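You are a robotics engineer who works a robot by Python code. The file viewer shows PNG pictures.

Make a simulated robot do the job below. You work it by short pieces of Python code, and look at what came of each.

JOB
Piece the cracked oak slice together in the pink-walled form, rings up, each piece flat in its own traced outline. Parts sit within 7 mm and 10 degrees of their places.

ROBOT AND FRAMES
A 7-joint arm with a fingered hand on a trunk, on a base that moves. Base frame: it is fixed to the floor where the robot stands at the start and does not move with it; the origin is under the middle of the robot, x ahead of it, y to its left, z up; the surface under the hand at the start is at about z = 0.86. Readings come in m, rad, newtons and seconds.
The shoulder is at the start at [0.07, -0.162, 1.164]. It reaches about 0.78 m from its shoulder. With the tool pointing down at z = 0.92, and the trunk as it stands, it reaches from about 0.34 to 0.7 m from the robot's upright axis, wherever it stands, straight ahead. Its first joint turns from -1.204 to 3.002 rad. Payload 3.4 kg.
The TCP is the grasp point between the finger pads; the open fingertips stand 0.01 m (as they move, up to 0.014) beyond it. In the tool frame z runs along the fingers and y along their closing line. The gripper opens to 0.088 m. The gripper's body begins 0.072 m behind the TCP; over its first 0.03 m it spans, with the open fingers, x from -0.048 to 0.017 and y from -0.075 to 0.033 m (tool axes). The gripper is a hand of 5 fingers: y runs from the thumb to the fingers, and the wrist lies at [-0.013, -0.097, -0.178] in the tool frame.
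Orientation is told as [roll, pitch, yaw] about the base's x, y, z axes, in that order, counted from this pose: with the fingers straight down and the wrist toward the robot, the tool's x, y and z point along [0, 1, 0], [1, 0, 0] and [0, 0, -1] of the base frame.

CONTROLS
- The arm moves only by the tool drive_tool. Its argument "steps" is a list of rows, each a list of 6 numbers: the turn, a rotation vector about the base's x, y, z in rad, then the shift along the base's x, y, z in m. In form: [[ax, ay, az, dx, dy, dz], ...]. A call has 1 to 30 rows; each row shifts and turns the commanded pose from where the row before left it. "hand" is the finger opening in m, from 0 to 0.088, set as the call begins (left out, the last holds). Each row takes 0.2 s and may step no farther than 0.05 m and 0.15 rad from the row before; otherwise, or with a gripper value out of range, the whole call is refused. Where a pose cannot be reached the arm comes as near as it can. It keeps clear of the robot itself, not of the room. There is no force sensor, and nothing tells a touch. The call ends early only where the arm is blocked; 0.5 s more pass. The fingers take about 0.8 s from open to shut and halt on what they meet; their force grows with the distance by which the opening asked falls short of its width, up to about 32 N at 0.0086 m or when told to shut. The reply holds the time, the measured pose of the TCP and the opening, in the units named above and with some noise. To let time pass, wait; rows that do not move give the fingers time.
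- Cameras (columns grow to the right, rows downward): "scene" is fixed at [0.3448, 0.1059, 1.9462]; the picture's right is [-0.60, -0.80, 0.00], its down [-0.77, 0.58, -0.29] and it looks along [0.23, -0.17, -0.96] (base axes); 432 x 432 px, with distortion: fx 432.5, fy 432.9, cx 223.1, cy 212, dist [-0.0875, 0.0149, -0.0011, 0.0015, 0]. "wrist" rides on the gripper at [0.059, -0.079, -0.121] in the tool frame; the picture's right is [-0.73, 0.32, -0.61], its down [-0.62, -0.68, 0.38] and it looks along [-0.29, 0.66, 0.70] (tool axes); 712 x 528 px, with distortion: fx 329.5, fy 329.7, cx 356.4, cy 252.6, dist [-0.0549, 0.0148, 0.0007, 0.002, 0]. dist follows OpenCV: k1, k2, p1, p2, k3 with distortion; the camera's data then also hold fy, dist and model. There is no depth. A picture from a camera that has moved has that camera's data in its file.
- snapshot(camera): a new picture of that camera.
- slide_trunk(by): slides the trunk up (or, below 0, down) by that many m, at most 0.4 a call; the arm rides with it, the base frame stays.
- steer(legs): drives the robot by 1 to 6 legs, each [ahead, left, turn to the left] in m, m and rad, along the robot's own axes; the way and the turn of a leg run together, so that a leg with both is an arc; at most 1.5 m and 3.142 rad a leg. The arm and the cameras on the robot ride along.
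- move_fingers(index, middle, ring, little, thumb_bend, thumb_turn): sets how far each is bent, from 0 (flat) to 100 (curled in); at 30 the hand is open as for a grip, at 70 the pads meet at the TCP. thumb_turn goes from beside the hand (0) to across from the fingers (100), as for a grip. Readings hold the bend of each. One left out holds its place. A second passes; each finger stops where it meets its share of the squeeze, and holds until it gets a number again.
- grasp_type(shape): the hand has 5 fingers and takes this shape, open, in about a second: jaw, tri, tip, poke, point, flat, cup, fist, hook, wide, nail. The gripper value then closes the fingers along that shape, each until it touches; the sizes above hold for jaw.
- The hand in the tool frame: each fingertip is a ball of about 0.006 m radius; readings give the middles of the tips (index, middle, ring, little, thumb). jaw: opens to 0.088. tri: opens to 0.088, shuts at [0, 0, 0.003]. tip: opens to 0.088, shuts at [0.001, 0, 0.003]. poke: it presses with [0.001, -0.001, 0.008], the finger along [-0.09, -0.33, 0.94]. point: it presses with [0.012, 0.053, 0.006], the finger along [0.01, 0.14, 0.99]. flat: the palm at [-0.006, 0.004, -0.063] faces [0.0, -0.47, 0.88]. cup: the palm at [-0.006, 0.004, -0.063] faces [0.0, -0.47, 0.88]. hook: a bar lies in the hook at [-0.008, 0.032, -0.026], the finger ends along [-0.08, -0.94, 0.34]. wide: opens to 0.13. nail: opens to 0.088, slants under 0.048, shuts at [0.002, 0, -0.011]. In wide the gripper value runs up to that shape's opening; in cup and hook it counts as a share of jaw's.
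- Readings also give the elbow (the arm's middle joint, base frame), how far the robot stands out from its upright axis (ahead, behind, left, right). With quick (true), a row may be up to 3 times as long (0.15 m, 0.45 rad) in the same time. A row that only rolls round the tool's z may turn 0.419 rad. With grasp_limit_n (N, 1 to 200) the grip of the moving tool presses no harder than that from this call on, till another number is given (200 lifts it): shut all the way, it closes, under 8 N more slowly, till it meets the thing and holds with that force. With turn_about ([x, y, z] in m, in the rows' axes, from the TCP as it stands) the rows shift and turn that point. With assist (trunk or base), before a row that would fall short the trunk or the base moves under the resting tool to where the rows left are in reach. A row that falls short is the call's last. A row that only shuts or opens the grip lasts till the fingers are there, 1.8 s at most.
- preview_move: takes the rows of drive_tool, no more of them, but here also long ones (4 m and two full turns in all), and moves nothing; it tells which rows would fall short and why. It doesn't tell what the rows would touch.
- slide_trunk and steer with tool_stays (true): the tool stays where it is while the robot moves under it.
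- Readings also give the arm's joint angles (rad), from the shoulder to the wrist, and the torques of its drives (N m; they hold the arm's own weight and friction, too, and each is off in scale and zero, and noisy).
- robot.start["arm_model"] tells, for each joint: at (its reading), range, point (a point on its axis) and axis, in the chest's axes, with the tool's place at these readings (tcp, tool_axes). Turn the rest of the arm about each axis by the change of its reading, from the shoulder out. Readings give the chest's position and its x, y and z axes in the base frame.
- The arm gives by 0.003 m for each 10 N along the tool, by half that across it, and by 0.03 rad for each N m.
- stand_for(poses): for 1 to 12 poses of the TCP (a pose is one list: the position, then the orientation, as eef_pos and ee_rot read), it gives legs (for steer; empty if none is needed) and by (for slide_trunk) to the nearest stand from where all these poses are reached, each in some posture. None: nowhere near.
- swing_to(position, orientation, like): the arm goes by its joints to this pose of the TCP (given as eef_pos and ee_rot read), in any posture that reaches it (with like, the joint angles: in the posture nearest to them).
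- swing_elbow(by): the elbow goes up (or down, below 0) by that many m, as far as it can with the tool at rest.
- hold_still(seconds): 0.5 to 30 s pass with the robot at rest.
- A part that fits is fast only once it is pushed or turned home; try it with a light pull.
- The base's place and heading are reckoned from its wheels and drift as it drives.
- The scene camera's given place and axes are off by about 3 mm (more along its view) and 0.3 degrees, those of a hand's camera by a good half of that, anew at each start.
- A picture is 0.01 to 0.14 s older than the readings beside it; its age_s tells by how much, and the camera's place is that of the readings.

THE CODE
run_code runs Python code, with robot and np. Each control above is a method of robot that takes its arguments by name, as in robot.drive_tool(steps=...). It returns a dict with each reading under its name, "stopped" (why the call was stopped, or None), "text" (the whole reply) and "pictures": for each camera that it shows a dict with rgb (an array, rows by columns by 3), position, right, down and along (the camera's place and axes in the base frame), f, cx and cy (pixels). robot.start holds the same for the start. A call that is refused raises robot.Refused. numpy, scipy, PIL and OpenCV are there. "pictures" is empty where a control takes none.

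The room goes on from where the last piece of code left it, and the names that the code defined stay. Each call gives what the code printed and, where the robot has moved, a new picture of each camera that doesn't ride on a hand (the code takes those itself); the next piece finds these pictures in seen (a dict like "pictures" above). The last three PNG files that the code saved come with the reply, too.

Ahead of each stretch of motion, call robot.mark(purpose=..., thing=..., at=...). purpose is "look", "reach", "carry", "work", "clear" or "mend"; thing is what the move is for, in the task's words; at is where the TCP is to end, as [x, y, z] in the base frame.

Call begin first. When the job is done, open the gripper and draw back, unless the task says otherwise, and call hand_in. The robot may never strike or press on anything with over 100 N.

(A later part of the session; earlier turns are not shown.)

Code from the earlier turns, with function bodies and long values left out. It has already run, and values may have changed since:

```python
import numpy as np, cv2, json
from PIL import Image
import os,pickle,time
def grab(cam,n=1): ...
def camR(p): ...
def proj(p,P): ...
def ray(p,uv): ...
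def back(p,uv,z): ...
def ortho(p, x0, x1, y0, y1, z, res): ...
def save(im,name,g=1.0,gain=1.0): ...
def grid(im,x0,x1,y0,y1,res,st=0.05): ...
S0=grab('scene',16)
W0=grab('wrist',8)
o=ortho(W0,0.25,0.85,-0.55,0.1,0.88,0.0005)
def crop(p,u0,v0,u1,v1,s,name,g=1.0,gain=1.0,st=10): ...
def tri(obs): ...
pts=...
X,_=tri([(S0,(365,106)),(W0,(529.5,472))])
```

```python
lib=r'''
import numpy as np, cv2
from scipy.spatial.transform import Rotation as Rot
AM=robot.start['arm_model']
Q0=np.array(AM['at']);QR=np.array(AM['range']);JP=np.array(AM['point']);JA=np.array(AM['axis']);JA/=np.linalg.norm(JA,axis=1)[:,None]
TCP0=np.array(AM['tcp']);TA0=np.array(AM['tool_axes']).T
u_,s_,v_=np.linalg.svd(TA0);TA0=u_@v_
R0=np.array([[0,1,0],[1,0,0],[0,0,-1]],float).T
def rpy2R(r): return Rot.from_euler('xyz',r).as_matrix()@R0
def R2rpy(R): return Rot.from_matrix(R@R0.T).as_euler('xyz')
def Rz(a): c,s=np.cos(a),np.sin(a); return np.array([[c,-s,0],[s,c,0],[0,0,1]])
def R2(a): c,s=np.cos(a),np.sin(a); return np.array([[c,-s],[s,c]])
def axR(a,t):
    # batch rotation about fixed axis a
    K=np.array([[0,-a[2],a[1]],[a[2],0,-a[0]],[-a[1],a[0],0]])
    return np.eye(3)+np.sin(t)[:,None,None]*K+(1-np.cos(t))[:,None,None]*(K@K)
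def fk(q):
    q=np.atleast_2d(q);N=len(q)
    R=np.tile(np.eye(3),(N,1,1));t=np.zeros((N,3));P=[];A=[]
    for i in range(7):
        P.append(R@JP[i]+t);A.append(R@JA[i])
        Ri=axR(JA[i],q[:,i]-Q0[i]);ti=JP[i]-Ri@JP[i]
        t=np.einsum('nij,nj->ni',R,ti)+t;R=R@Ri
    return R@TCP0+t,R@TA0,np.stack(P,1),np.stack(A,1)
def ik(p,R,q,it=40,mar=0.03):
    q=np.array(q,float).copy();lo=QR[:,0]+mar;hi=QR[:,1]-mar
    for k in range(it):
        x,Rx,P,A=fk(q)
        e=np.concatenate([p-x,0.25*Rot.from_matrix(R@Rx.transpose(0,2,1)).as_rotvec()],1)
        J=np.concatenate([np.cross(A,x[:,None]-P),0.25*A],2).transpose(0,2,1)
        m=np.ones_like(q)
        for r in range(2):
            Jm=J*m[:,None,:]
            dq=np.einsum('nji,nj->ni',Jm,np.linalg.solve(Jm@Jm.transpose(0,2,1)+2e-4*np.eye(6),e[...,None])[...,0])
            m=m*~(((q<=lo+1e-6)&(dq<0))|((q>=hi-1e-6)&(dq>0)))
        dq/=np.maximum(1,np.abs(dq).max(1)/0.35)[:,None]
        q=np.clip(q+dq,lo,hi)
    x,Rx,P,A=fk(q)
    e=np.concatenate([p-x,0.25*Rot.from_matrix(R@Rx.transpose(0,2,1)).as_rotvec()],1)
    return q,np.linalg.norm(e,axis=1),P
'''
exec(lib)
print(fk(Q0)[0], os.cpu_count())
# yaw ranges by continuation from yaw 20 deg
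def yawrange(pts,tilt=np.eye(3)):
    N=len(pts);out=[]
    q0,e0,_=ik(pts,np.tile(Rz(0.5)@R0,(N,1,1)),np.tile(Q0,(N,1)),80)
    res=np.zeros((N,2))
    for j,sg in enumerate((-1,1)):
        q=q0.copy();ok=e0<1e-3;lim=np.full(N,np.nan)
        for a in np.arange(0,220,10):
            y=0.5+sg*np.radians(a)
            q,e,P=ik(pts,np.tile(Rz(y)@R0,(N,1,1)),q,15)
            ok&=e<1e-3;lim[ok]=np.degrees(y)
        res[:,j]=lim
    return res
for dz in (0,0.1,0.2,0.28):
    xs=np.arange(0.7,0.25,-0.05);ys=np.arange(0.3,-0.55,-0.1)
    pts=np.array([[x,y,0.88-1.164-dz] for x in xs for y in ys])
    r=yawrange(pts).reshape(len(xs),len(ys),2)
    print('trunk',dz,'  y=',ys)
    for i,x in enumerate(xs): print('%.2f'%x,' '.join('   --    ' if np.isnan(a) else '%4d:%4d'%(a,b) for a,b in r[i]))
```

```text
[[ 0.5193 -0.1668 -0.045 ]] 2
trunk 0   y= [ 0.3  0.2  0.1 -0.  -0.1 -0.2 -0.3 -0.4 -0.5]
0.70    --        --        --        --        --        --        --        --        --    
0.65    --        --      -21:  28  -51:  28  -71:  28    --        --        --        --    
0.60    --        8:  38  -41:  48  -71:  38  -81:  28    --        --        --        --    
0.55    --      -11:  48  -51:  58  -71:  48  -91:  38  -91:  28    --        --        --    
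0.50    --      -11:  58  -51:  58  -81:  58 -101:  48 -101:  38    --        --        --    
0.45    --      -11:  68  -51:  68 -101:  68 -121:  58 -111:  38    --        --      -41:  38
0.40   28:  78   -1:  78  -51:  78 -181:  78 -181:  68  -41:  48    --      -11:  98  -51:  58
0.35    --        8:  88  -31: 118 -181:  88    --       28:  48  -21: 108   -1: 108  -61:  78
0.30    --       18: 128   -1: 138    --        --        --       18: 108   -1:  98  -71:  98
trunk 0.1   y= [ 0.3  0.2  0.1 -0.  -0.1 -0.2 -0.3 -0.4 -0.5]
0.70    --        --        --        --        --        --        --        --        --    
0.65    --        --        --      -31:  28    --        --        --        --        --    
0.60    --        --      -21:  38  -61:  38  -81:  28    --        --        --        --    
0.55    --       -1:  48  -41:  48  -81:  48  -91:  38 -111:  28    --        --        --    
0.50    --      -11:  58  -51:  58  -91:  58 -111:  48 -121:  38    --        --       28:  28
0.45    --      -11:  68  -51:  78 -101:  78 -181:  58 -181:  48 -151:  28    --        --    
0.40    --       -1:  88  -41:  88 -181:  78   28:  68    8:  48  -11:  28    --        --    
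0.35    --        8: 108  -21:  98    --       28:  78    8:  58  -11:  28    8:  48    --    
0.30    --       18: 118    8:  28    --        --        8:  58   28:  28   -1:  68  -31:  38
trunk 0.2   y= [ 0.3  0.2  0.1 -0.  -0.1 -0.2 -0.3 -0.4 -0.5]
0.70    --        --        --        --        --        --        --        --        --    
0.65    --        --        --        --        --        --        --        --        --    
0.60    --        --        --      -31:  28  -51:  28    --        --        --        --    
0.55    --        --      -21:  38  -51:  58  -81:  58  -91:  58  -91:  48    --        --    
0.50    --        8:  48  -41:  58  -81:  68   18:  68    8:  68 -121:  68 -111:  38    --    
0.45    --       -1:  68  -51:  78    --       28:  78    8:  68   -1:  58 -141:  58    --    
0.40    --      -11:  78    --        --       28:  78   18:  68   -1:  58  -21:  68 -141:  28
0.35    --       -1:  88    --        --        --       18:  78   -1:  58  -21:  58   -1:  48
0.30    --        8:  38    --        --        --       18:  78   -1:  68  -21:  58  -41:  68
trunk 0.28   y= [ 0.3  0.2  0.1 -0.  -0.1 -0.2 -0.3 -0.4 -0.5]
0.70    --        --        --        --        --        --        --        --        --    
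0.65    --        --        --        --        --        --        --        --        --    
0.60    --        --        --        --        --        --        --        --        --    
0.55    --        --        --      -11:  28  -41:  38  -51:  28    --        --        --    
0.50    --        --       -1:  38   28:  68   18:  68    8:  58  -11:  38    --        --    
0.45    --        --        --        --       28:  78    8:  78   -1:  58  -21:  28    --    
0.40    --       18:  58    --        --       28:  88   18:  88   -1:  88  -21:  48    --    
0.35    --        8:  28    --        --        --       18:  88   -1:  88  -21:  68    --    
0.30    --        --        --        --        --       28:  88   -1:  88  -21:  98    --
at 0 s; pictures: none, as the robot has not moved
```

```python
lib2=r'''
# analytic-ish: wrist centre fixed by q1..q4, sampled elbow swivel
WC=JP[5].copy()
WT=TA0.T@(WC-TCP0)
'''
exec(lib2)
print('wrist centre in tool',WT)
def ldist(i,j):
    n=np.cross(JA[i],JA[j]); return abs((JP[j]-JP[i])@n)/np.linalg.norm(n)
print([round(ldist(i,i+1),4) for i in range(6)], [np.linalg.norm(np.cross(JP[5]-JP[k],JA[k])) for k in (4,6)], [np.linalg.norm(np.cross(JP[1]-JP[k],JA[k])) for k in (0,2)])
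print([JA[i]@JA[i+1] for i in range(6)])
rng=np.random.default_rng(0)
def feas(p,R,nseed=24,mar=0.08):
    # p (N,3) R (N,3,3) -> solutions
    N=len(p)
    q=rng.uniform(QR[:,0]+0.2,QR[:,1]-0.2,(N*nseed,7))
    q[:,0]=rng.uniform(0,2.6,N*nseed);q[:,1]=rng.uniform(0,1.6,N*nseed);q[:,2]=rng.uniform(-2,1,N*nseed)
    q,e,P=ik(np.repeat(p,nseed,0),np.repeat(R,nseed,0),q,40,mar)
    return q.reshape(N,nseed,7),e.reshape(N,nseed),P.reshape(N,nseed,7,3)
t=time.time()
yaws=np.arange(-180,180,15)
print('           ',''.join('%-4d'%y if y%60==0 else '' for y in yaws))
for dz in (0,0.15):
  for x,y in [(0.55,0.1),(0.45,0.1),(0.55,-0.15),(0.45,-0.15),(0.35,-0.15),(0.45,-0.4),(0.3,-0.45)]:
    p=np.tile([x,y,0.88-1.164-dz],(len(yaws),1));R=np.array([Rz(np.radians(a))@R0 for a in yaws])
    q,e,P=feas(p,R)
    ok=(e<1e-3)&(P[:,:,3,2]+1.164+dz>1.0)&(P[:,:,3,1]<-0.1)
    A=(ok&(q[...,5]>0)).any(1);B=(ok&(q[...,5]<0)).any(1)
    print('%.2f %.2f %5.2f'%(dz,x,y),'A:',yaws[A],' B:',yaws[B])
print(time.time()-t)
```

```text
wrist centre in tool [-0.0127 -0.0969 -0.1778]
[np.float64(0.0), np.float64(0.0001), np.float64(0.0285), np.float64(0.0285), np.float64(0.0), np.float64(0.0)] [np.float64(4.9109128783351205e-05), np.float64(6.449898463807072e-05)] [np.float64(1.9879967794478296e-05), np.float64(6.25268376543473e-05)]
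[np.float64(2.1859031007607765e-05), np.float64(4.607639406259928e-05), np.float64(-1.7358724828128516e-05), np.float64(-3.299862199522496e-07), np.float64(5.7222809160005264e-05), np.float64(-1.310034909990217e-05)]
            -180-120-60 0   60  120 
0.00 0.55  0.10 A: [-15   0  15  30  45  60  75  90 105]  B: [-15   0  15  30  45  60  75  90 105]
0.00 0.45  0.10 A: [  0  15  30  45  60  75  90 105 120 135 150]  B: [  0  15  30  45  60  75  90 105 120 135 150]
0.00 0.55 -0.15 A: [-75 -60 -45 -30 -15   0  15  30  45  60  75  90 105]  B: [-75 -60 -45 -30 -15   0  15  30  45  60  75  90 105]
0.00 0.45 -0.15 A: [-75 -60 -45 -15   0  15  30  45  60  75  90 105 120 135 150]  B: [-75 -60 -45 -30 -15   0  15  30  45  60  75  90 105 120 135 150]
0.00 0.35 -0.15 A: [-180 -165 -150 -135 -120 -105  -90   45   60   75   90  105  120  135  150  165]  B: [-180 -165 -150 -135 -120 -105   45   60   75   90  105  120  135  150  165]
0.00 0.45 -0.40 A: [-165 -150 -135 -105  -90  -75  -60  -45  -30  -15    0   15   30   45   60   75   90]  B: [-150 -135  -90  -75  -60  -45  -30  -15    0   15   30   45   60   75   90]
0.00 0.30 -0.45 A: [-180 -165 -150 -135 -120 -105  -90  -75  -60  -45  -30  -15    0   15   30   45   60   75   90  105  120  135  150  165]  B: [-180 -165 -150 -135 -120 -105  -90  -75  -60  -45  -30  -15    0   15   30   45   60   75   90  105  120  135  150  165]
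0.15 0.55  0.10 A: [15 30 45 60 75]  B: [ 0 15 30 45 60 75]
0.15 0.45  0.10 A: [-15   0  15  30  45  60  75  90 105 120 135]  B: [  0  15  30  45  60  75  90 105 120 135]
0.15 0.55 -0.15 A: [-90 -75 -60 -45 -30 -15   0  15  30  45  60  75  90]  B: [-90 -75 -60 -45 -30 -15   0  15  30  45  60  75  90]
0.15 0.45 -0.15 A: [-120 -105  -90  -75  -60  -45  -30   15   30   45   60   75   90  105  120  135  150  165]  B: [-75 -60 -45 -30 -15   0  15  30  45  60  75  90 105 120 135 150 165]
0.15 0.35 -0.15 A: [-180 -165 -150 -135 -120 -105  -30   30   45   60   75   90  105  120  135  150  165]  B: [-180 -165 -150 -135 -120 -105  -30  -15    0   15   30   45   60   75   90  105  120  135  150  165]
0.15 0.45 -0.40 A: [-150 -135 -120 -105  -90  -75  -60  -45  -30  -15    0   15   30   45   60   75]  B: [-150 -135 -120 -105  -90  -75  -60  -45  -30  -15    0   15   30   45   60   75]
0.15 0.30 -0.45 A: [-180 -165 -150 -135 -120 -105  -90  -75  -30  -15    0   15   30   45   60   75   90  105  120  135  150  165]  B: [-180 -165 -150 -135 -120 -105  -90  -75  -60  -45  -30  -15    0   15   30   45   60   75   90  105  120  135  150  165]
4.777329683303833
at 0 s; pictures: none, as the robot has not moved
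```

```python
cellpx={
'C':[(604,432),(687,505),(646,600),(590,615),(503,562),(502,493)],
'I1':[(461,316),(595,325),(614,345),(604,432),(502,493),(410,408)],
'I2':[(614,345),(747,318),(779,488),(687,505),(604,432)],
'I3':[(687,505),(779,488),(807,497),(818,555),(783,668),(765,675),(646,600)],
'I4':[(646,600),(765,675),(686,793),(577,712),(590,615)],
'I5':[(503,562),(590,615),(577,712),(508,745),(395,692),(390,632)],
'I6':[(410,408),(502,493),(503,562),(390,632),(329,588),(329,481),(390,412)],
'O1':[(425,205),(510,180),(603,175),(595,325),(461,316)],
'O2':[(603,175),(710,198),(800,253),(747,318),(614,345),(595,325)],
'O3':[(800,253),(890,340),(950,443),(807,497),(779,488),(747,318)],
'O4':[(807,497),(950,443),(975,540),(965,635),(818,555)],
'O5':[(818,555),(965,635),(910,738),(783,668)],
'O6':[(783,668),(910,738),(810,812),(695,843),(686,793),(765,675)],
'O7':[(686,793),(695,843),(600,842),(502,833),(508,745),(577,712)],
'O8':[(508,745),(502,833),(410,818),(325,780),(395,692)],
'O9':[(395,692),(325,780),(230,710),(170,612),(329,588),(390,632)],
'O10':[(329,588),(170,612),(168,525),(190,438),(329,481)],
'O11':[(329,481),(190,438),(265,318),(390,412)],
'O12':[(390,412),(265,318),(340,250),(425,205),(461,316),(410,408)]}
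cells0={k:np.array([(0.83-r*0.0003,0.37-c*0.0003) for c,r in v]) for k,v in cellpx.items()}
ppx={1:[(408,122),(438,108),(463,160),(474,218),(416,226),(383,200)],
2:[(524,296),(614,277),(619,329),(541,374),(528,336)],
3:[(303,332),(314,334),(373,408),(330,422),(275,422),(222,415),(228,378)],
4:[(456,460),(520,434),(567,436),(526,535),(502,541)],
5:[(692,382),(738,365),(760,440),(762,503),(667,492),(654,483)],
8:[(389,584),(484,572),(485,620),(470,670),(389,646)],
9:[(586,613),(641,641),(641,696),(606,719),(527,693),(524,672)],
10:[(946,628),(990,598),(1038,583),(1062,665),(990,681)],
11:[(218,656),(279,665),(290,722),(270,754),(208,751),(190,720)],
12:[(535,757),(548,850),(522,884),(489,886),(426,838),(480,780)],
13:[(715,740),(770,768),(740,815),(698,855),(653,795)],
14:[(119,830),(180,835),(238,864),(210,902),(135,926),(120,912)],
15:[(349,876),(420,884),(393,981),(323,966)],
16:[(519,940),(565,948),(573,982),(520,1048),(458,997)],
17:[(661,967),(710,986),(718,1010),(703,1036),(645,1077),(633,1070),(608,997)],
18:[(808,852),(850,855),(912,907),(909,940),(866,953),(809,910)],
19:[(848,1041),(908,1041),(935,1086),(890,1146),(877,1143),(809,1085)]}
pcs0={k:np.array([(0.85-r*0.0005,0.1-c*0.0005) for c,r in v]) for k,v in ppx.items()}
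def area_c(P):
    x,y=P.T;x1,y1=np.roll(x,-1),np.roll(y,-1);c=x*y1-x1*y;A=c.sum()/2
    return A,np.array([((x+x1)*c).sum(),((y+y1)*c).sum()])/(6*A)
def ccw(P): return P if area_c(P)[0]>0 else P[::-1]
TH=np.radians(np.arange(360));DIRS=np.c_[np.cos(TH),np.sin(TH)]
def supp(P): return ((P-area_c(P)[1])@DIRS.T).max(0)
for k,P in pcs0.items():
    out=[]
    for mir in (1,-1):
        h=supp(P*[1,mir])
        for c,C in cells0.items():
            g=supp(C)-0.001
            e=[np.sqrt(np.mean((np.roll(g,-a)-h)**2)) for a in range(360)]
            a=int(np.argmin(e));out.append((round(e[a]*1000,2),c,(a+180)%360-180,mir))
    out.sort();print(k,area_c(P)[1],out[:4])
```

```text
1 [ 0.7625 -0.1146] [(np.float64(2.18), 'O7', -110, 1), (np.float64(2.33), 'O2', -92, -1), (np.float64(2.34), 'O4', -147, 1), (np.float64(2.36), 'O12', -35, -1)]
2 [ 0.6899 -0.185 ] [(np.float64(1.07), 'O11', -47, 1), (np.float64(2.12), 'O5', -10, -1), (np.float64(2.52), 'I4', -13, -1), (np.float64(2.92), 'O1', 21, -1)]
3 [ 0.6568 -0.047 ] [(np.float64(3.03), 'O6', 24, 1), (np.float64(3.25), 'O3', 130, -1), (np.float64(3.46), 'O9', -42, -1), (np.float64(3.9), 'O6', 26, -1)]
4 [ 0.6103 -0.1563] [(np.float64(0.96), 'O4', -98, 1), (np.float64(2.14), 'O2', -142, -1), (np.float64(2.23), 'O12', 24, 1), (np.float64(2.34), 'O12', -84, -1)]
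5 [ 0.6285 -0.2574] [(np.float64(1.42), 'O3', 30, 1), (np.float64(2.84), 'O3', 12, -1), (np.float64(4.0), 'O9', 52, -1), (np.float64(4.4), 'O9', 74, 1)]
8 [ 0.5412 -0.1193] [(np.float64(0.51), 'O10', -179, 1), (np.float64(1.4), 'O10', -11, -1), (np.float64(1.75), 'O1', 6, 1), (np.float64(1.94), 'O1', -88, -1)]
9 [ 0.5154 -0.1946] [(np.float64(0.99), 'I5', -9, 1), (np.float64(1.7), 'I5', -166, -1), (np.float64(2.04), 'I1', 39, -1), (np.float64(2.35), 'I6', 116, -1)]
10 [ 0.5327 -0.4044] [(np.float64(1.03), 'O1', -17, 1), (np.float64(1.24), 'I4', -49, 1), (np.float64(1.82), 'I3', -129, 1), (np.float64(2.11), 'O12', 65, -1)]
11 [ 0.4962 -0.0209] [(np.float64(0.94), 'C', -33, 1), (np.float64(1.43), 'C', -47, -1), (np.float64(2.37), 'I3', -32, -1), (np.float64(2.48), 'I3', 81, 1)]
12 [ 0.4364 -0.1488] [(np.float64(1.97), 'O9', 94, 1), (np.float64(2.36), 'O3', -13, -1), (np.float64(3.09), 'O2', -58, 1), (np.float64(3.48), 'O9', 36, -1)]
13 [ 0.4534 -0.2553] [(np.float64(1.53), 'O1', 137, 1), (np.float64(1.98), 'I4', 104, 1), (np.float64(2.13), 'I3', 26, 1), (np.float64(2.24), 'O5', 104, 1)]
14 [0.4125 0.0167] [(np.float64(0.52), 'O2', -5, 1), (np.float64(1.76), 'O12', 52, 1), (np.float64(1.98), 'O2', -175, -1), (np.float64(2.45), 'O4', -68, 1)]
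15 [ 0.3865 -0.0858] [(np.float64(1.79), 'O5', 77, 1), (np.float64(2.26), 'I4', 73, 1), (np.float64(2.27), 'O1', 109, 1), (np.float64(2.55), 'I2', 178, -1)]
16 [ 0.3556 -0.1603] [(np.float64(0.88), 'I4', 97, 1), (np.float64(1.63), 'I4', 11, -1), (np.float64(2.01), 'I3', -69, -1), (np.float64(2.03), 'O1', 130, 1)]
17 [ 0.3414 -0.2308] [(np.float64(0.86), 'I3', 37, 1), (np.float64(1.79), 'I4', 115, 1), (np.float64(1.8), 'O1', 149, 1), (np.float64(1.81), 'I4', -8, -1)]
18 [ 0.3988 -0.3283] [(np.float64(2.93), 'O7', -156, 1), (np.float64(3.3), 'O6', -117, 1), (np.float64(3.3), 'O6', 170, -1), (np.float64(3.59), 'O7', -63, -1)]
19 [ 0.3069 -0.3379] [(np.float64(0.73), 'I2', 139, 1), (np.float64(1.86), 'I6', 89, -1), (np.float64(2.16), 'I5', 20, 1), (np.float64(2.24), 'I1', -151, 1)]
at 0 s; pictures: none, as the robot has not moved
```

```python
lib3=r'''
SH=JP[1].copy()
_q4=np.linspace(0.25,QR[3,1],400)
_W=JP[3]+axR(JA[3],_q4-Q0[3])@(WC-JP[3]);_D=np.linalg.norm(_W-SH,axis=1)
_i=int(np.argmax(_D));_q4=_q4[_i:];_D=_D[_i:]
def wrap(a): return (a+np.pi)%(2*np.pi)-np.pi
def sub1(a,u,v):
    u=u-(u@a)[...,None]*a;v=v-(v@a)[...,None]*a
    return np.arctan2(np.cross(u,v)@a,(u*v).sum(-1))
def dec3(R,a1,a2,a3,sg):
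    c=(R@a3)@a1
    A=a1@a3;B=a1@np.cross(a2,a3);ph=np.arctan2(B,A)
    t2=ph+sg*np.arccos(np.clip(c/np.hypot(A,B),-1,1))
    R2_=axR(a2,t2);t1=sub1(a1,R2_@a3,R@a3)
    R3=(axR(a1,t1)@R2_).transpose(0,2,1)@R
    t3=sub1(a3,np.tile(a2,(len(R),1)),R3@a2)
    return np.c_[t1,t2,t3]
def aik(p,R,ns=36,br=-1):
    # chest frame. returns q (N,ns,7), elbow, margin
    N=len(p);W=p+R@WT;v=W-SH;d=np.linalg.norm(v,axis=1);v=v/d[:,None]
    q4=np.interp(d,_D[::-1],_q4[::-1]);bad=(d>_D[0])|(d<_D[-1])
    R4=axR(JA[3],q4-Q0[3]);w=JP[3]+R4@(WC-JP[3])-SH;w/=np.linalg.norm(w,axis=1)[:,None]
    e=JP[3]-SH;e1=e-(w@e)[:,None]*w;e1/=np.linalg.norm(e1,axis=1)[:,None]
    F0=np.stack([w,e1,np.cross(w,e1)],2)
    up=np.array([0,0,1.]);u1=up-v[:,2:3]*v;u1/=np.linalg.norm(u1,axis=1)[:,None];u2=np.cross(v,u1)
    ps=np.linspace(-0.3,np.pi,ns)
    E=np.cos(ps)[None,:,None]*u1[:,None]+np.sin(ps)[None,:,None]*u2[:,None]
    V=np.broadcast_to(v[:,None],E.shape)
    Rs=(np.stack([V,E,np.cross(V,E)],3)@F0.transpose(0,2,1)[:,None]).reshape(-1,3,3)
    best=None
    for sg in (-1,1):
        a=dec3(Rs,JA[0],JA[1],JA[2],sg)+Q0[:3];a=wrap(a-QR[:3].mean(1))+QR[:3].mean(1)
        if (a[:,1]<np.pi/2+1e-3).all(): best=a
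    Rw=(Rs@np.repeat(R4,ns,0)).transpose(0,2,1)@np.repeat(R@TA0.T,ns,0)
    for sg in (-1,1):
        b=wrap(dec3(Rw,JA[4],JA[5],JA[6],sg)+Q0[4:])
        if np.sign(np.median(b[:,1]))==br: break
    q=np.c_[best,np.repeat(q4,ns),b].reshape(N,ns,7)
    el=(SH+Rs@e).reshape(N,ns,3)
    m=np.minimum(q-QR[:,0],QR[:,1]-q).min(2);m=np.minimum(m,q[...,3]-0.45);m[bad]=-1
    return q,el,m
'''
exec(lib3)
print(_D[0],_D[-1],_q4[0])
q,el,m=aik(TCP0[None],TA0[None],br=1)
i=np.argmin(np.abs(q[0]-Q0).sum(1));print(q[0,i],Q0,fk(q[0,i])[0],el[0,i])
q,el,m=aik(TCP0[None],TA0[None],br=-1);print(q[0,i],fk(q[0,i])[0])
yaws=np.arange(-120,200,10)
for dz in (-0.05,0.05,0.15):
  print('trunk',dz)
  xs=np.arange(0.65,0.1,-0.05);ys=np.arange(0.3,-0.7,-0.1);print('    ',''.join('%10.1f'%y for y in ys))
  for x in xs:
    row=[]
    for y in ys:
        p=np.tile([x,y,0.88-1.164-dz],(len(yaws),1));R=np.array([Rz(np.radians(a))@R0 for a in yaws])
        q,el,m=aik(p,R)
        ok=((m>0.08)&(el[...,2]+1.164+dz>1.02)&((el[...,1]<-0.2)|(el[...,0]>0.25))).any(1)
        # longest run
        b=(0,0,0);s=None
        for j,o in enumerate(list(ok)+[False]):
            if o and s is None:s=j
            if not o and s is not None:
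                if j-s>b[0]:b=(j-s,s,j-1)
                s=None
        row.append('%5d:%4d'%(yaws[b[1]],yaws[b[2]]) if b[0] else '     --   ')
    print('%.2f'%x,''.join(row))
```

```text
0.5725708512888875 0.23490019908230225 0.25
[ 1.9532  0.9032 -1.6032  1.9104 -1.807   1.4022 -2.1121] [ 1.9403  0.9034 -1.586   1.9104 -1.8118  1.4113 -2.1143] [[ 0.5193 -0.1668 -0.045 ]] [ 0.2676 -0.3844  0.0797]
[ 1.9532  0.9032 -1.6032  1.9104  1.3346 -1.4021  1.0296] [[ 0.5192 -0.1668 -0.0452]]
trunk -0.05
            0.3       0.2       0.1      -0.0      -0.1      -0.2      -0.3      -0.4      -0.5      -0.6
0.65      --        --     -20:  50  -50:  60  -60:  70  -70:  60  -80:  40  -70:  10     --        --   
0.60      --      10:  60  -30:  80  -60:  90  -70:  90  -70:  80  -80:  70  -90:  40  -80:   0     --   
0.55      --       0:  90  -40: 110  -60: 120  -70: 110  -70: 100  -70:  80  -90:  60 -100:  20  -70: -30
0.50      --       0: 110  -40: 130  -60: 130  -70: 130  -50: 120  -60: 100  -70:  70  -90:  40 -100: -10
0.45    50:  80    0: 130  -40: 150  -80: 150  -70: 150  -30: 130  -40: 110  -50:  80  -80:  50 -110:  10
0.40    50: 100   10: 150  -30: 160  -80: 180   30: 170   20: 140  -20: 110  -40:  80  -60:  60  -90:  30
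0.35    50: 110   20: 160  -20: 190   60: 190   70: 190   50: 160   10: 110  -40:  80  -70:  60 -120:  30
0.30    60: 120   30: 170    0: 190   90: 190  100: 190   70: 160   30:  90  -20:  90 -120:  70 -120:  40
0.25    80: 120   50: 180   90: 190  120: 190  130: 190  100: 180   50:  90   30:  90 -120:  80 -120:  40
0.20      --      60: 180  120: 190  150: 190     --        --      70: 130  170: 190 -120:  70 -120:  40
0.15      --      80: 170  140: 190 -120:-110     --        --      80: 140  160: 190 -120:  60 -120:  30
trunk 0.05
            0.3       0.2       0.1      -0.0      -0.1      -0.2      -0.3      -0.4      -0.5      -0.6
0.65      --        --      10:  30  -40:  50  -60:  50  -70:  50  -70:  30  -50: -10     --        --   
0.60      --        --     -30:  70  -60:  80  -70:  80  -80:  70 -100:  50  -90:  20  -60: -20     --   
0.55      --       0:  70  -40: 100  -70: 110  -70: 110  -80: 100  -90:  80 -100:  50 -100:  10     --   
0.50      --       0: 100  -40: 130  -70: 140  -70: 140  -80: 120  -80: 100 -110:  70 -120:  30  -90: -20
0.45    60:  60    0: 130  -30: 150  -80: 160  -70: 160  -50: 150  -60: 120  -80:  90 -110:  50 -110:   0
0.40    50:  90   10: 150  -20: 170  -40: 190    0: 190  -20: 170  -40: 140  -70: 110 -100:  70 -120:  10
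0.35    50: 110   20: 160    0: 190   10: 190   30: 190   20: 190  -30: 150  -60: 120  -80:  80 -120:  30
0.30    50: 120   40: 170   20: 190   60: 190   70: 190   50: 190    0: 170  -50: 110  -70:  80 -110:  40
0.25    60: 120   50: 180   40: 190   90: 190  100: 190   70: 190   20: 160  -50:  90  -80:  60 -100:  40
0.20    80: 120   60: 180   80: 190  120: 190  130: 190  100: 190   30: 140  -30:  60 -120:  70 -120:  40
0.15      --      80: 180  110: 190  150: 190     --        --      40: 120   60: 150 -120:  60 -120:  40
trunk 0.15
            0.3       0.2       0.1      -0.0      -0.1      -0.2      -0.3      -0.4      -0.5      -0.6
0.65      --        --        --        --     -30:  30  -40:  20  -30: -10     --        --        --   
0.60      --        --       0:  40  -40:  60  -60:  60  -70:  50  -70:  30  -60:   0     --        --   
0.55      --      30:  30  -30:  80  -70:  90  -90:  90 -100:  80 -100:  60  -90:  30  -60: -20     --   
0.50      --       0:  80  -40: 100  -70: 120  -90: 130 -110: 110 -120:  90 -120:  50 -100:  10     --   
0.45      --       0: 100  -30: 130  -70: 160  -70: 160  -80: 160 -120: 120 -120:  70 -120:  30  -80: -30
0.40      --       0: 130  -20: 170  -10: 190  -10: 190  -30: 190  -80: 180 -120: 100 -120:  40 -110: -10
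0.35    50:  90   20: 150    0: 190   10: 190    0: 190  -20: 190  -40: 190 -110: 150 -120:  60 -120:   0
0.30    50: 100   30: 160   30: 190   20: 190  -10: 190  -30: 190  -40: 190  -90: 180 -120:  80 -120:  10
0.25    50: 110   40: 170   40: 190   20: 190  -10: 190  -40: 190  -50: 190  -70: 190 -120: 110 -120:  20
0.20    70: 120   50: 180   50: 190   20: 190    0: 190  -40: 190  -60: 190  -70: 190 -120: 130 -120:  30
0.15   100: 110   60: 180   60: 190   40: 190   30: 190  -30: 190  -70: 190  -80: 190  -90: 130 -120:  30
at 0 s; pictures: none, as the robot has not moved
```

```python
TA=np.radians(-18.5);NV=np.array([np.cos(TA),np.sin(TA)]);TV=np.array([-NV[1],NV[0]])
HS=[]
for x in (0.007,-0.014,-0.036):
    for y,z,r in [(0.032,0.003,0.008),(0.043,-0.025,0.012),(0.038,-0.05,0.013),(0.02,-0.075,0.014),(0.0,-0.098,0.014),(-0.02,-0.12,0.014),(-0.062,-0.09,0.014)]:
        HS.append((x,y,z,r))
HS+=[(0,-0.032,0.003,0.008),(0,-0.05,-0.03,0.014),(0,-0.058,-0.06,0.018),(-0.013,-0.052,-0.118,0.042),(-0.013,-0.075,-0.148,0.045),(-0.013,-0.097,-0.178,0.055),(0.063,-0.087,-0.13,0.027),(0.035,-0.08,-0.135,0.02)]
HS=np.array(HS)
def shelf_clear(p,R,S=HS):
    X=p[...,None,:]+np.einsum('...ij,kj->...ki',R,S[:,:3])
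    n=X[...,:2]@NV;z=X[...,2]
    dn=0.700+np.clip(z-1.05,0,1)*0.26-n;dz=0.994-z
    d=np.where((dn>0)&(dz>0),np.hypot(dn,dz),np.maximum(dn,dz))
    return (d-S[:,3]).min(-1)
def edges(P):
    P=ccw(P);E=np.roll(P,-1,0)-P;L=np.linalg.norm(E,axis=1);T=E/L[:,None]
    return P,T,np.c_[T[:,1],-T[:,0]],L
def hit(P,o,d):
    P,T,Nn,L=edges(P);den=Nn@d;t=np.where(den>1e-6,((P-o)*Nn).sum(1)/np.maximum(den,1e-6),np.inf)
    i=int(np.argmin(t));x=o+d*t[i];s=(x-P[i])@T[i]
    return t[i],i,x,min(s,L[i]-s),Nn[i]
def grasps(P,maxdev=18,step=5):
    c=area_c(P)[1];out=[]
    for a in range(0,180,step):
        d=np.array([np.cos(np.radians(a)),np.sin(np.radians(a))]);l=np.array([-d[1],d[0]]);best=None
        for s in np.arange(-0.008,0.0081,0.001):
            o=c+l*s;t1,i1,x1,m1,n1=hit(P,o,d);t2,i2,x2,m2,n2=hit(P,o,-d)
            dev=np.degrees(np.arccos(min(n1@d,-n2@d,1)))
            if dev<=maxdev and min(m1,m2)>0.004 and t1+t2<0.07:
                sc=dev+abs(s)*700+max(0,0.008-min(m1,m2))*2000
                if best is None or sc<best[0]: best=(sc,a,dev,s,(x1+x2)/2,t1+t2)
        if best: out.append(best)
    return out
asg={1:('O7',-110),2:('O11',-47),3:('O6',24),4:('O4',-98),5:('O3',30),8:('O10',-179),9:('I5',-9),10:('O1',-17),11:('C',-33),12:('O9',94),13:('O8',None),14:('O2',-5),15:('O5',77),16:('I4',97),17:('I3',37),19:('I2',139)}
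h=supp(pcs0[13]);g=supp(cells0['O8']);e=[np.std(np.roll(g,-a)-h) for a in range(360)];print(np.argsort(e)[:12])
G0={k:grasps(P) for k,P in pcs0.items()}
for k in G0: print(k,[(g[1],int(g[2]),int(g[5]*1000)) for g in G0[k]])
```

```text
[293 292 294 291 295 290 296 297 289 298 288 299]
1 [(10, 15, 54), (15, 10, 55), (20, 12, 55), (25, 17, 55), (85, 15, 37), (90, 17, 37), (130, 14, 43)]
2 [(15, 14, 33), (20, 9, 33), (25, 13, 33), (80, 15, 47), (85, 10, 46), (90, 5, 45), (95, 0, 45), (100, 4, 45), (105, 9, 46), (110, 14, 47)]
3 [(15, 16, 40)]
4 [(5, 17, 49), (10, 12, 48), (15, 7, 47), (20, 5, 47)]
5 [(5, 15, 61), (10, 16, 62), (75, 16, 45), (80, 11, 46), (85, 15, 47)]
8 [(0, 16, 41), (75, 14, 47), (80, 10, 46), (85, 6, 48), (90, 1, 47), (95, 4, 48), (100, 10, 48), (105, 14, 49), (170, 17, 41), (175, 12, 41)]
9 [(30, 13, 48), (35, 8, 47), (40, 6, 47), (45, 11, 47), (50, 16, 47), (90, 8, 57), (95, 4, 57), (100, 10, 58), (105, 14, 59), (145, 16, 46), (150, 11, 45), (155, 6, 45), (160, 6, 45), (165, 11, 45), (170, 16, 46)]
10 [(0, 17, 42), (5, 12, 41), (10, 7, 41), (15, 2, 41), (20, 7, 41), (25, 12, 42), (30, 17, 39), (115, 14, 44), (120, 13, 44)]
11 [(0, 8, 46), (5, 13, 47), (50, 16, 46), (55, 11, 45), (60, 6, 45), (65, 7, 45), (70, 12, 45), (75, 17, 45), (105, 15, 46), (110, 10, 46), (115, 14, 47), (160, 17, 47), (165, 12, 46), (170, 7, 46), (175, 3, 46)]
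12 [(5, 17, 55), (10, 12, 55), (35, 17, 51), (40, 12, 50), (45, 7, 49), (50, 2, 49), (55, 7, 50), (60, 12, 50), (65, 17, 52)]
13 [(30, 13, 37), (35, 8, 36), (40, 3, 36), (45, 3, 36), (50, 8, 37), (55, 13, 34), (140, 13, 49)]
14 [(0, 17, 41), (5, 12, 40), (10, 14, 40), (140, 13, 50)]
15 [(0, 12, 48), (5, 17, 49), (60, 14, 36), (65, 9, 35), (70, 4, 35), (75, 1, 35), (80, 6, 35), (85, 11, 36), (90, 16, 36), (160, 13, 49), (165, 8, 48), (170, 3, 48), (175, 7, 48)]
16 [(35, 16, 37), (40, 11, 37), (45, 6, 36), (50, 6, 36), (55, 11, 37), (60, 16, 37), (155, 15, 48)]
17 [(20, 15, 42), (25, 10, 41), (30, 5, 41), (35, 5, 41), (40, 10, 42), (45, 15, 42), (95, 13, 51), (100, 8, 50), (105, 3, 50), (110, 1, 49), (115, 6, 50), (120, 11, 50), (125, 16, 52)]
18 [(75, 15, 52), (80, 10, 51), (125, 17, 34), (130, 12, 34), (135, 7, 33), (140, 2, 33), (145, 4, 33), (150, 9, 33), (155, 14, 34)]
19 [(40, 13, 50), (45, 8, 49), (50, 3, 49), (55, 6, 49), (60, 11, 49), (65, 16, 50), (125, 14, 47), (130, 9, 46), (135, 14, 46)]
at 0 s; pictures: none, as the robot has not moved
```

```python
asg[13]=('O8',-67)
def reach(p,R,st,mar=0.08,ns=18):
    bx,by,hd,dz=st
    pc=(p-[bx,by,1.164+dz])@Rz(hd);Rc=Rz(hd).T@R
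    q,el,m=aik(pc,Rc,ns=ns)
    ok=(el[...,2]+1.164+dz>1.02)&((el[...,1]<-0.22)|(el[...,0]>0.27))&(el[...,2]<0.2)
    return np.where(ok,m,-1).max(1)
cand=[]
for k,(c,a) in asg.items():
    if k in(1,): continue
    pc=area_c(pcs0[k])[1];cc=area_c(cells0[c])[1]
    for g in G0[k]:
        if g[2]>15 and k not in(3,): continue
        for fl in(0,180):
            y0=np.radians(g[1]+fl);y1=y0+np.radians(a)
            p0=np.r_[g[4],0.882];p1=np.r_[cc+R2(np.radians(a))@(g[4]-pc),0.892]
            Ra,Rb=Rz(y0)@R0,Rz(y1)@R0
            cl=min(shelf_clear(p+[0,0,h],R) for p,R in((p0,Ra),(p1,Rb)) for h in(0,0.02,0.04))
            if cl>0.004: cand.append((k,g[2],wrap(y0),wrap(y1),p0,p1,cl))
ck=np.array([c[0] for c in cand]);P0=np.array([c[4] for c in cand]);P1=np.array([c[5] for c in cand])
RA=np.array([Rz(c[2])@R0 for c in cand]);RB=np.array([Rz(c[3])@R0 for c in cand])
for k in asg: print(k,[(int(np.degrees(c[2])),int(np.degrees(c[3])),int(c[6]*1000)) for c in cand if c[0]==k])
res=[];t=time.time()
for nb in (0.04,):
 for tb in np.arange(0.1,0.46,0.05):
  for hd in (-30,-15,0,15,30):
   for dz in (0.0,0.07,0.14):
    b=nb*NV+tb*TV;st=(b[0],b[1],np.radians(hd),dz)
    m=np.minimum(reach(P0,RA,st),reach(P1,RB,st))
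    ks=set(ck[m>0.08]);res.append((len(ks),int((m>0.08).sum()),nb,round(tb,2),hd,dz,sorted(set(asg)-ks)))
res.sort(reverse=True)
for r in res[:20]: print(r)
print(time.time()-t)
```

```text
1 []
2 []
3 [(15, 39, 10)]
4 [(9, -88, 22), (15, -83, 22), (20, -78, 22)]
5 []
8 [(75, -104, 71), (-104, 76, 67), (80, -99, 74), (-99, 81, 74), (85, -94, 53), (-95, 86, 73), (90, -89, 47), (-90, 90, 69), (95, -84, 41), (-85, 95, 60), (99, -79, 36), (-80, 100, 51), (104, -74, 31), (-75, 105, 42), (175, -4, 5), (-4, 176, 16)]
9 [(29, 20, 85), (-149, -158, 16), (35, 26, 87), (-145, -154, 20), (40, 31, 89), (-140, -149, 24), (45, 36, 90), (-135, -144, 28), (90, 81, 60), (-90, -99, 97), (95, 86, 51), (-85, -94, 104), (99, 90, 41), (-80, -89, 111), (104, 96, 32), (-75, -84, 111), (-29, -39, 98), (-24, -33, 98), (-19, -29, 98), (-14, -23, 96)]
10 [(-65, -81, 6), (-59, -77, 15)]
11 [(0, -33, 72), (4, -27, 72), (54, 22, 60), (59, 27, 62), (65, 31, 63), (70, 36, 66), (109, 77, 57), (-69, -102, 47), (114, 81, 46), (-65, -97, 54), (-14, -47, 74), (-9, -42, 73), (-4, -37, 72)]
12 [(9, 104, 77), (-170, -75, 106), (40, 134, 48), (-140, -45, 114), (45, 139, 45), (-135, -40, 117), (49, 144, 44), (-130, -36, 123), (54, 149, 43), (-125, -31, 130), (59, 154, 44), (-120, -26, 137)]
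13 [(29, -37, 126), (-149, 143, 57), (35, -31, 127), (-145, 148, 60), (40, -27, 130), (-140, 153, 59), (45, -22, 132), (-135, 158, 59), (49, -17, 136), (-130, 163, 60), (54, -12, 124), (-125, 167, 62), (140, 72, 41), (-39, -107, 120)]
14 []
15 [(0, 77, 59), (-180, -103, 50), (-120, -42, 82), (-114, -37, 81), (-109, -32, 81), (-104, -27, 81), (-99, -22, 81), (-95, -18, 81), (160, -122, 21), (-19, 57, 75), (165, -117, 28), (-14, 62, 77), (170, -113, 35), (-9, 67, 76), (175, -108, 42), (-4, 72, 68)]
16 [(40, 137, 19), (-140, -42, 113), (45, 142, 17), (-135, -37, 112), (49, 147, 16), (-130, -32, 112), (54, 152, 15), (-125, -27, 112)]
17 [(24, 62, 68), (-155, -117, 19), (29, 67, 67), (-149, -113, 26), (35, 72, 59), (-145, -108, 33), (40, 77, 50), (-140, -103, 41), (-85, -48, 69), (-80, -42, 69), (-75, -38, 69), (-69, -32, 69), (-65, -27, 69), (-59, -22, 70)]
19 [(-140, 0, 22), (-135, 3, 21), (-130, 9, 21), (-125, 13, 20), (-120, 19, 19), (125, -95, 12), (130, -90, 20), (135, -86, 27)]
(11, 71, 0.04, np.float64(0.4), 0, 0.14, [1, 2, 5, 10, 14])
(11, 70, 0.04, np.float64(0.3), 15, 0.14, [1, 2, 5, 10, 14])
(11, 66, 0.04, np.float64(0.35), 15, 0.14, [1, 2, 5, 10, 14])
(11, 66, 0.04, np.float64(0.25), 15, 0.14, [1, 2, 5, 10, 14])
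(11, 64, 0.04, np.float64(0.35), 0, 0.14, [1, 2, 5, 10, 14])
(11, 62, 0.04, np.float64(0.45), 0, 0.07, [1, 2, 5, 10, 14])
(11, 59, 0.04, np.float64(0.4), 0, 0.07, [1, 2, 5, 10, 14])
(11, 59, 0.04, np.float64(0.3), 0, 0.14, [1, 2, 5, 10, 14])
(11, 58, 0.04, np.float64(0.4), 15, 0.14, [1, 2, 5, 10, 14])
(11, 58, 0.04, np.float64(0.25), 30, 0.14, [1, 2, 5, 14, 19])
(11, 58, 0.04, np.float64(0.15), 30, 0.14, [1, 2, 5, 10, 14])
(11, 54, 0.04, np.float64(0.3), 30, 0.14, [1, 2, 5, 10, 14])
(11, 53, 0.04, np.float64(0.35), 30, 0.14, [1, 2, 5, 10, 14])
(11, 51, 0.04, np.float64(0.1), 30, 0.14, [1, 2, 5, 10, 14])
(11, 47, 0.04, np.float64(0.25), 0, 0.07, [1, 2, 5, 10, 14])
(10, 61, 0.04, np.float64(0.45), 0, 0.14, [1, 2, 5, 10, 14, 19])
(10, 55, 0.04, np.float64(0.35), -15, 0.07, [1, 2, 5, 10, 14, 16])
(10, 54, 0.04, np.float64(0.45), -15, 0.07, [1, 2, 5, 10, 14, 16])
(10, 54, 0.04, np.float64(0.4), -15, 0.07, [1, 2, 5, 10, 14, 16])
(10, 54, 0.04, np.float64(0.35), 0, 0.07, [1, 2, 4, 5, 10, 14])
2.736151695251465
at 0 s; pictures: none, as the robot has not moved
```

```python
b=0.03*NV+0.28*TV;th=np.radians(15)
al=R2(-th/2)@b*(th/2)/np.sin(th/2)
robot.mark(purpose='reach',thing='oak pieces and the pink-walled form',at=[0.664,0.225,1.117])
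r=robot.steer(legs=[[float(al[0]),float(al[1]),float(th)]])
print(b,r['text'])
S1=grab('scene',12);W1=grab('wrist',12)
save(cv2.resize(W1['rgb'],None,fx=2,fy=2,interpolation=cv2.INTER_CUBIC),'w.png',g=0.8)
o=ortho(S1,0.25,0.85,-0.55,0.1,0.88,0.0005)
save(grid(o,0.25,0.85,-0.55,0.1,0.0005),'o2.png',g=0.7)
o=ortho(W1,0.53,0.83,0.03,0.37,0.865,0.0003)
save(grid(o,0.53,0.83,0.03,0.37,0.0003,0.02),'o.png')
```

```text
[0.1173 0.256 ] time: 2.4
eef_pos: [0.6664, 0.2232, 1.1175]
ee_rot: [0.004, 0.002, 0.257]
finger_gap: 0.0876
shape: jaw
bend: [30.0, 30.0, 30.0, 30.0, 30.0, 97.0]
fingertips: [[0.0054, 0.0491, 0.0013], [-0.0087, 0.0495, 0.0026], [-0.0234, 0.05, 0.0004], [-0.036, 0.048, -0.0161], [0.0004, -0.0502, 0.0008]]
joint angles: [1.939, 0.902, -1.585, 1.909, -1.812, 1.412, -2.114]
joint torques: [10.72, -1.65, 5.79, -1.54, -0.42, -0.2, 0.03]
elbow: [0.4789, -0.0502, 1.2399]
trunk travel left (down, up): [-0.65, 0.29]
robot x, y, heading: [0.1211, 0.2557, 0.254]
stands out: [0.585, 0.261, 0.261, 0.451]
chest position: [0.1214, 0.2545, 1.1632]
chest axes: [[0.9674, 0.2533, -0.001], [-0.2533, 0.9674, 0.0013], [0.0013, -0.0011, 1.0]]
at 2 s; pictures: scene, w.png, o2.png, o.png
```

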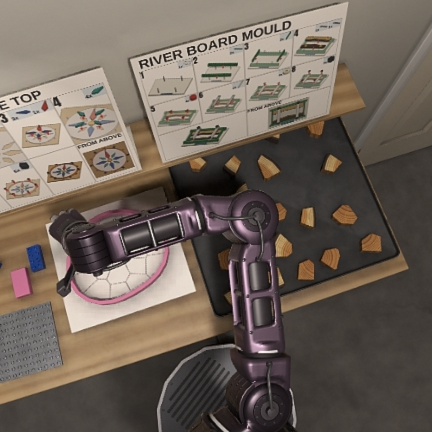

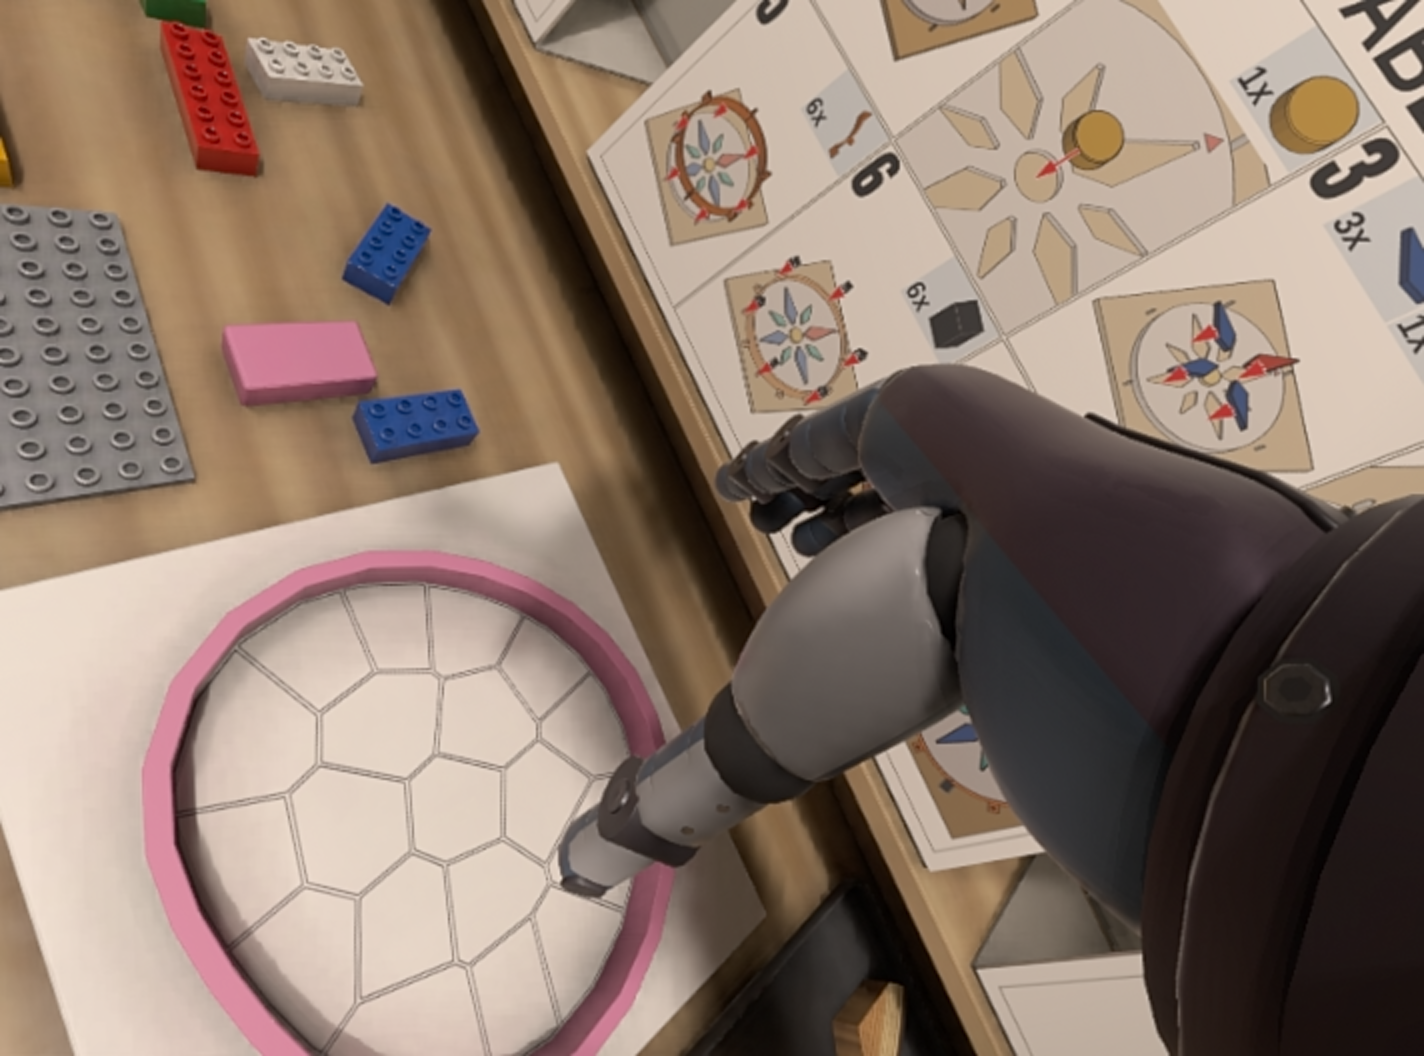

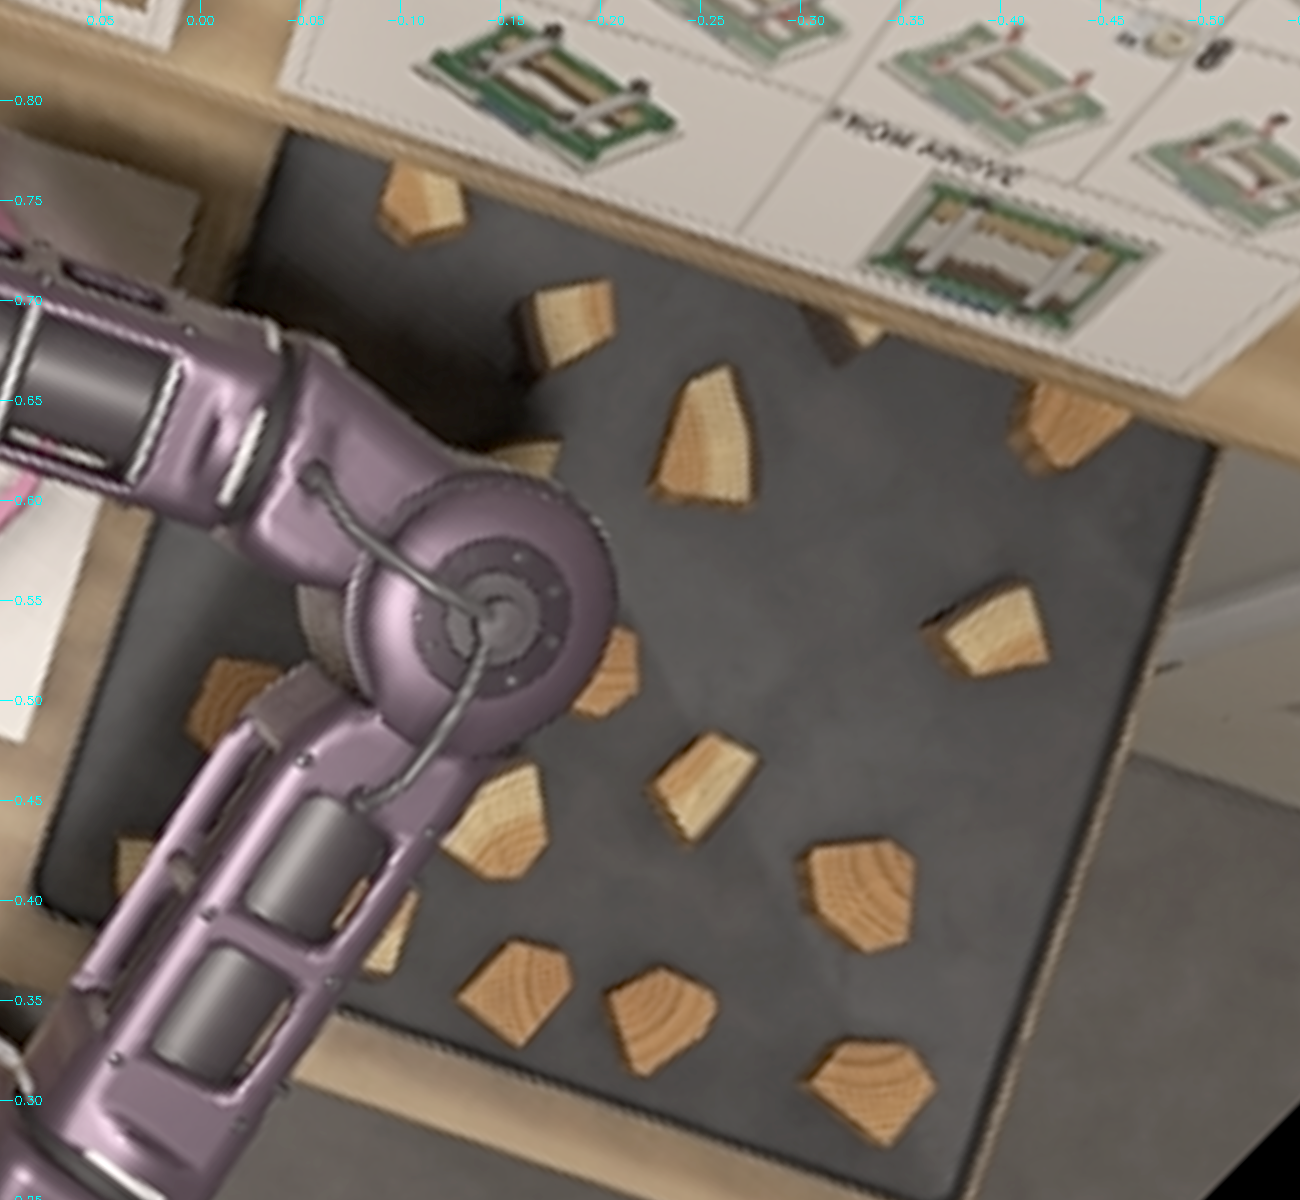

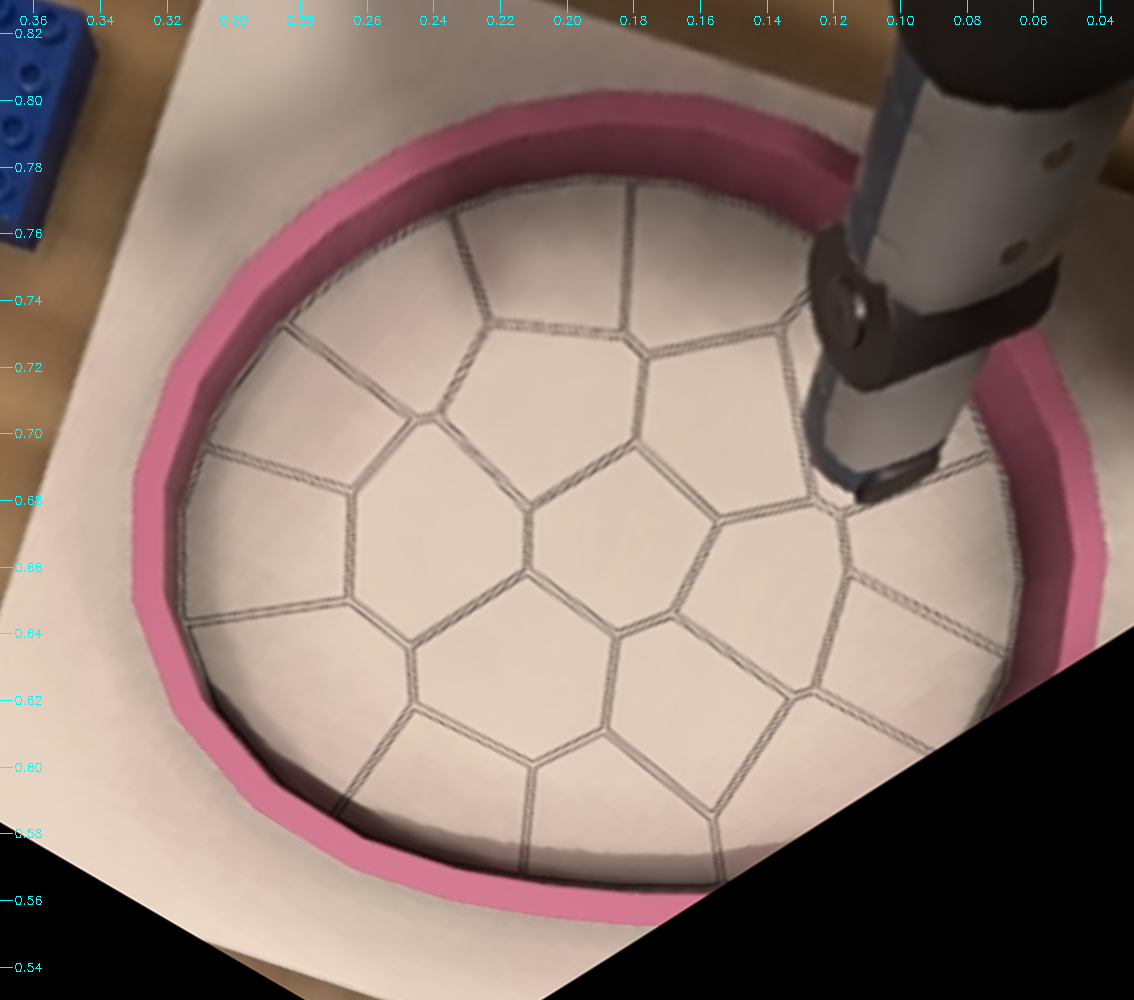

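```python
from scipy.ndimage import map_coordinates,gaussian_filter1d
from scipy.optimize import least_squares
def samp(p,X,img=None):
    uv=proj(p,X);im=p['rgb'] if img is None else img
    sh=uv.shape[:-1];u=uv.reshape(-1,2).astype(np.float32);n=len(u);pad=(-n)%1000
    u=np.r_[u,np.zeros((pad,2),np.float32)].reshape(-1,1000,2)
    o=cv2.remap(np.asarray(im,np.float32),u[...,0],u[...,1],cv2.INTER_CUBIC,borderMode=cv2.BORDER_REPLICATE)
    o=o.reshape((-1,)+im.shape[2:])[:n].reshape(sh+im.shape[2:])
    ins=(uv[...,0]>2)&(uv[...,0]<im.shape[1]-3)&(uv[...,1]>2)&(uv[...,1]<im.shape[0]-3)
    return o,ins
npx=dict(a=(530,508),b=(636,442),c=(720,521),d=(676,613),e=(617,635),f=(528,570),g=(441,414),h=(488,324),i=(625,336),j=(647,355),k=(782,329),l=(812,501),m=(840,514),n=(849,573),o=(815,689),p=(791,697),q=(713,815),r=(606,730),s=(533,766),t=(414,706),u=(410,646),v=(348,598),w=(351,492),x=(414,418),
H=(452,213),I=(632,180),K=(840,258),M=(992,454),N=(1008,657),O=(950,762),Q=(724,890),S=(524,880),T=(332,820),V=(185,625),W=(207,446),X=(284,323))
ZF=0.876
def re_z(p,xy,z0,z1):
    c=p['position'];return c[:2]+(np.asarray(xy)-c[:2])*(c[2]-z1)/(c[2]-z0)
nodes={k:re_z(W1,(0.83-r*0.0003,0.37-c*0.0003),0.865,ZF) for k,(c,r) in npx.items()}
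segs='ab bc cd de ef fa ag gh hi ij jb jk kl lc lm mn no op pd pq qr re rs st tu uf uv vw wx xg hH iI kK mM nN oO qQ sS tT vV wW xX'.split()
for s in ['vV','uf','re','vw','ab','sS']:
    A,B=nodes[s[0]],nodes[s[1]];T=(B-A)/np.linalg.norm(B-A);Nn=np.array([T[1],-T[0]])
    al=np.linspace(0.2,0.8,30);of=np.arange(-4,4.01,0.25)*1e-3
    X=A+(B-A)*al[:,None,None]+Nn*of[None,:,None]
    v,_=samp(W1,np.concatenate([X,np.full(X.shape[:2]+(1,),ZF)],-1))
    print(s,v.mean((0,2)).astype(int))
crop(W1,60,260,220,400,8,'a.png',g=0.8)
crop(W1,60,390,220,528,8,'b.png',g=0.8)
crop(W1,200,260,360,528,5,'c.png',g=0.8)
```

```text
vV [184 184 184 185 186 187 187 184 177 166 152 140 136 141 151 161 164 158 148 138 137 143 156 169 180 185 187 186 185 184 184 183 183]
uf [203 204 204 205 206 207 207 204 196 183 166 151 142 143 151 157 156 146 133 126 132 149 171 191 203 207 208 206 205 204 203 202 202]
re [203 204 205 206 207 206 202 193 180 165 153 146 147 151 155 155 151 147 148 156 169 183 195 203 206 207 206 205 204 203 203 203 203]
vw [202 203 203 204 206 207 208 207 202 193 180 165 152 144 143 147 151 151 148 144 145 152 165 179 193 202 207 208 208 207 205 205 204]
ab [199 200 201 202 203 202 199 191 178 163 150 142 141 146 151 151 144 136 130 132 143 161 180 194 201 204 204 203 201 200 200 199 199]
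sS [180 180 180 180 180 180 181 182 182 181 177 168 154 140 130 128 134 141 144 140 132 127 130 140 155 168 177 180 181 180 179 178 177]
at 2 s; pictures: a.png, b.png, c.png
```

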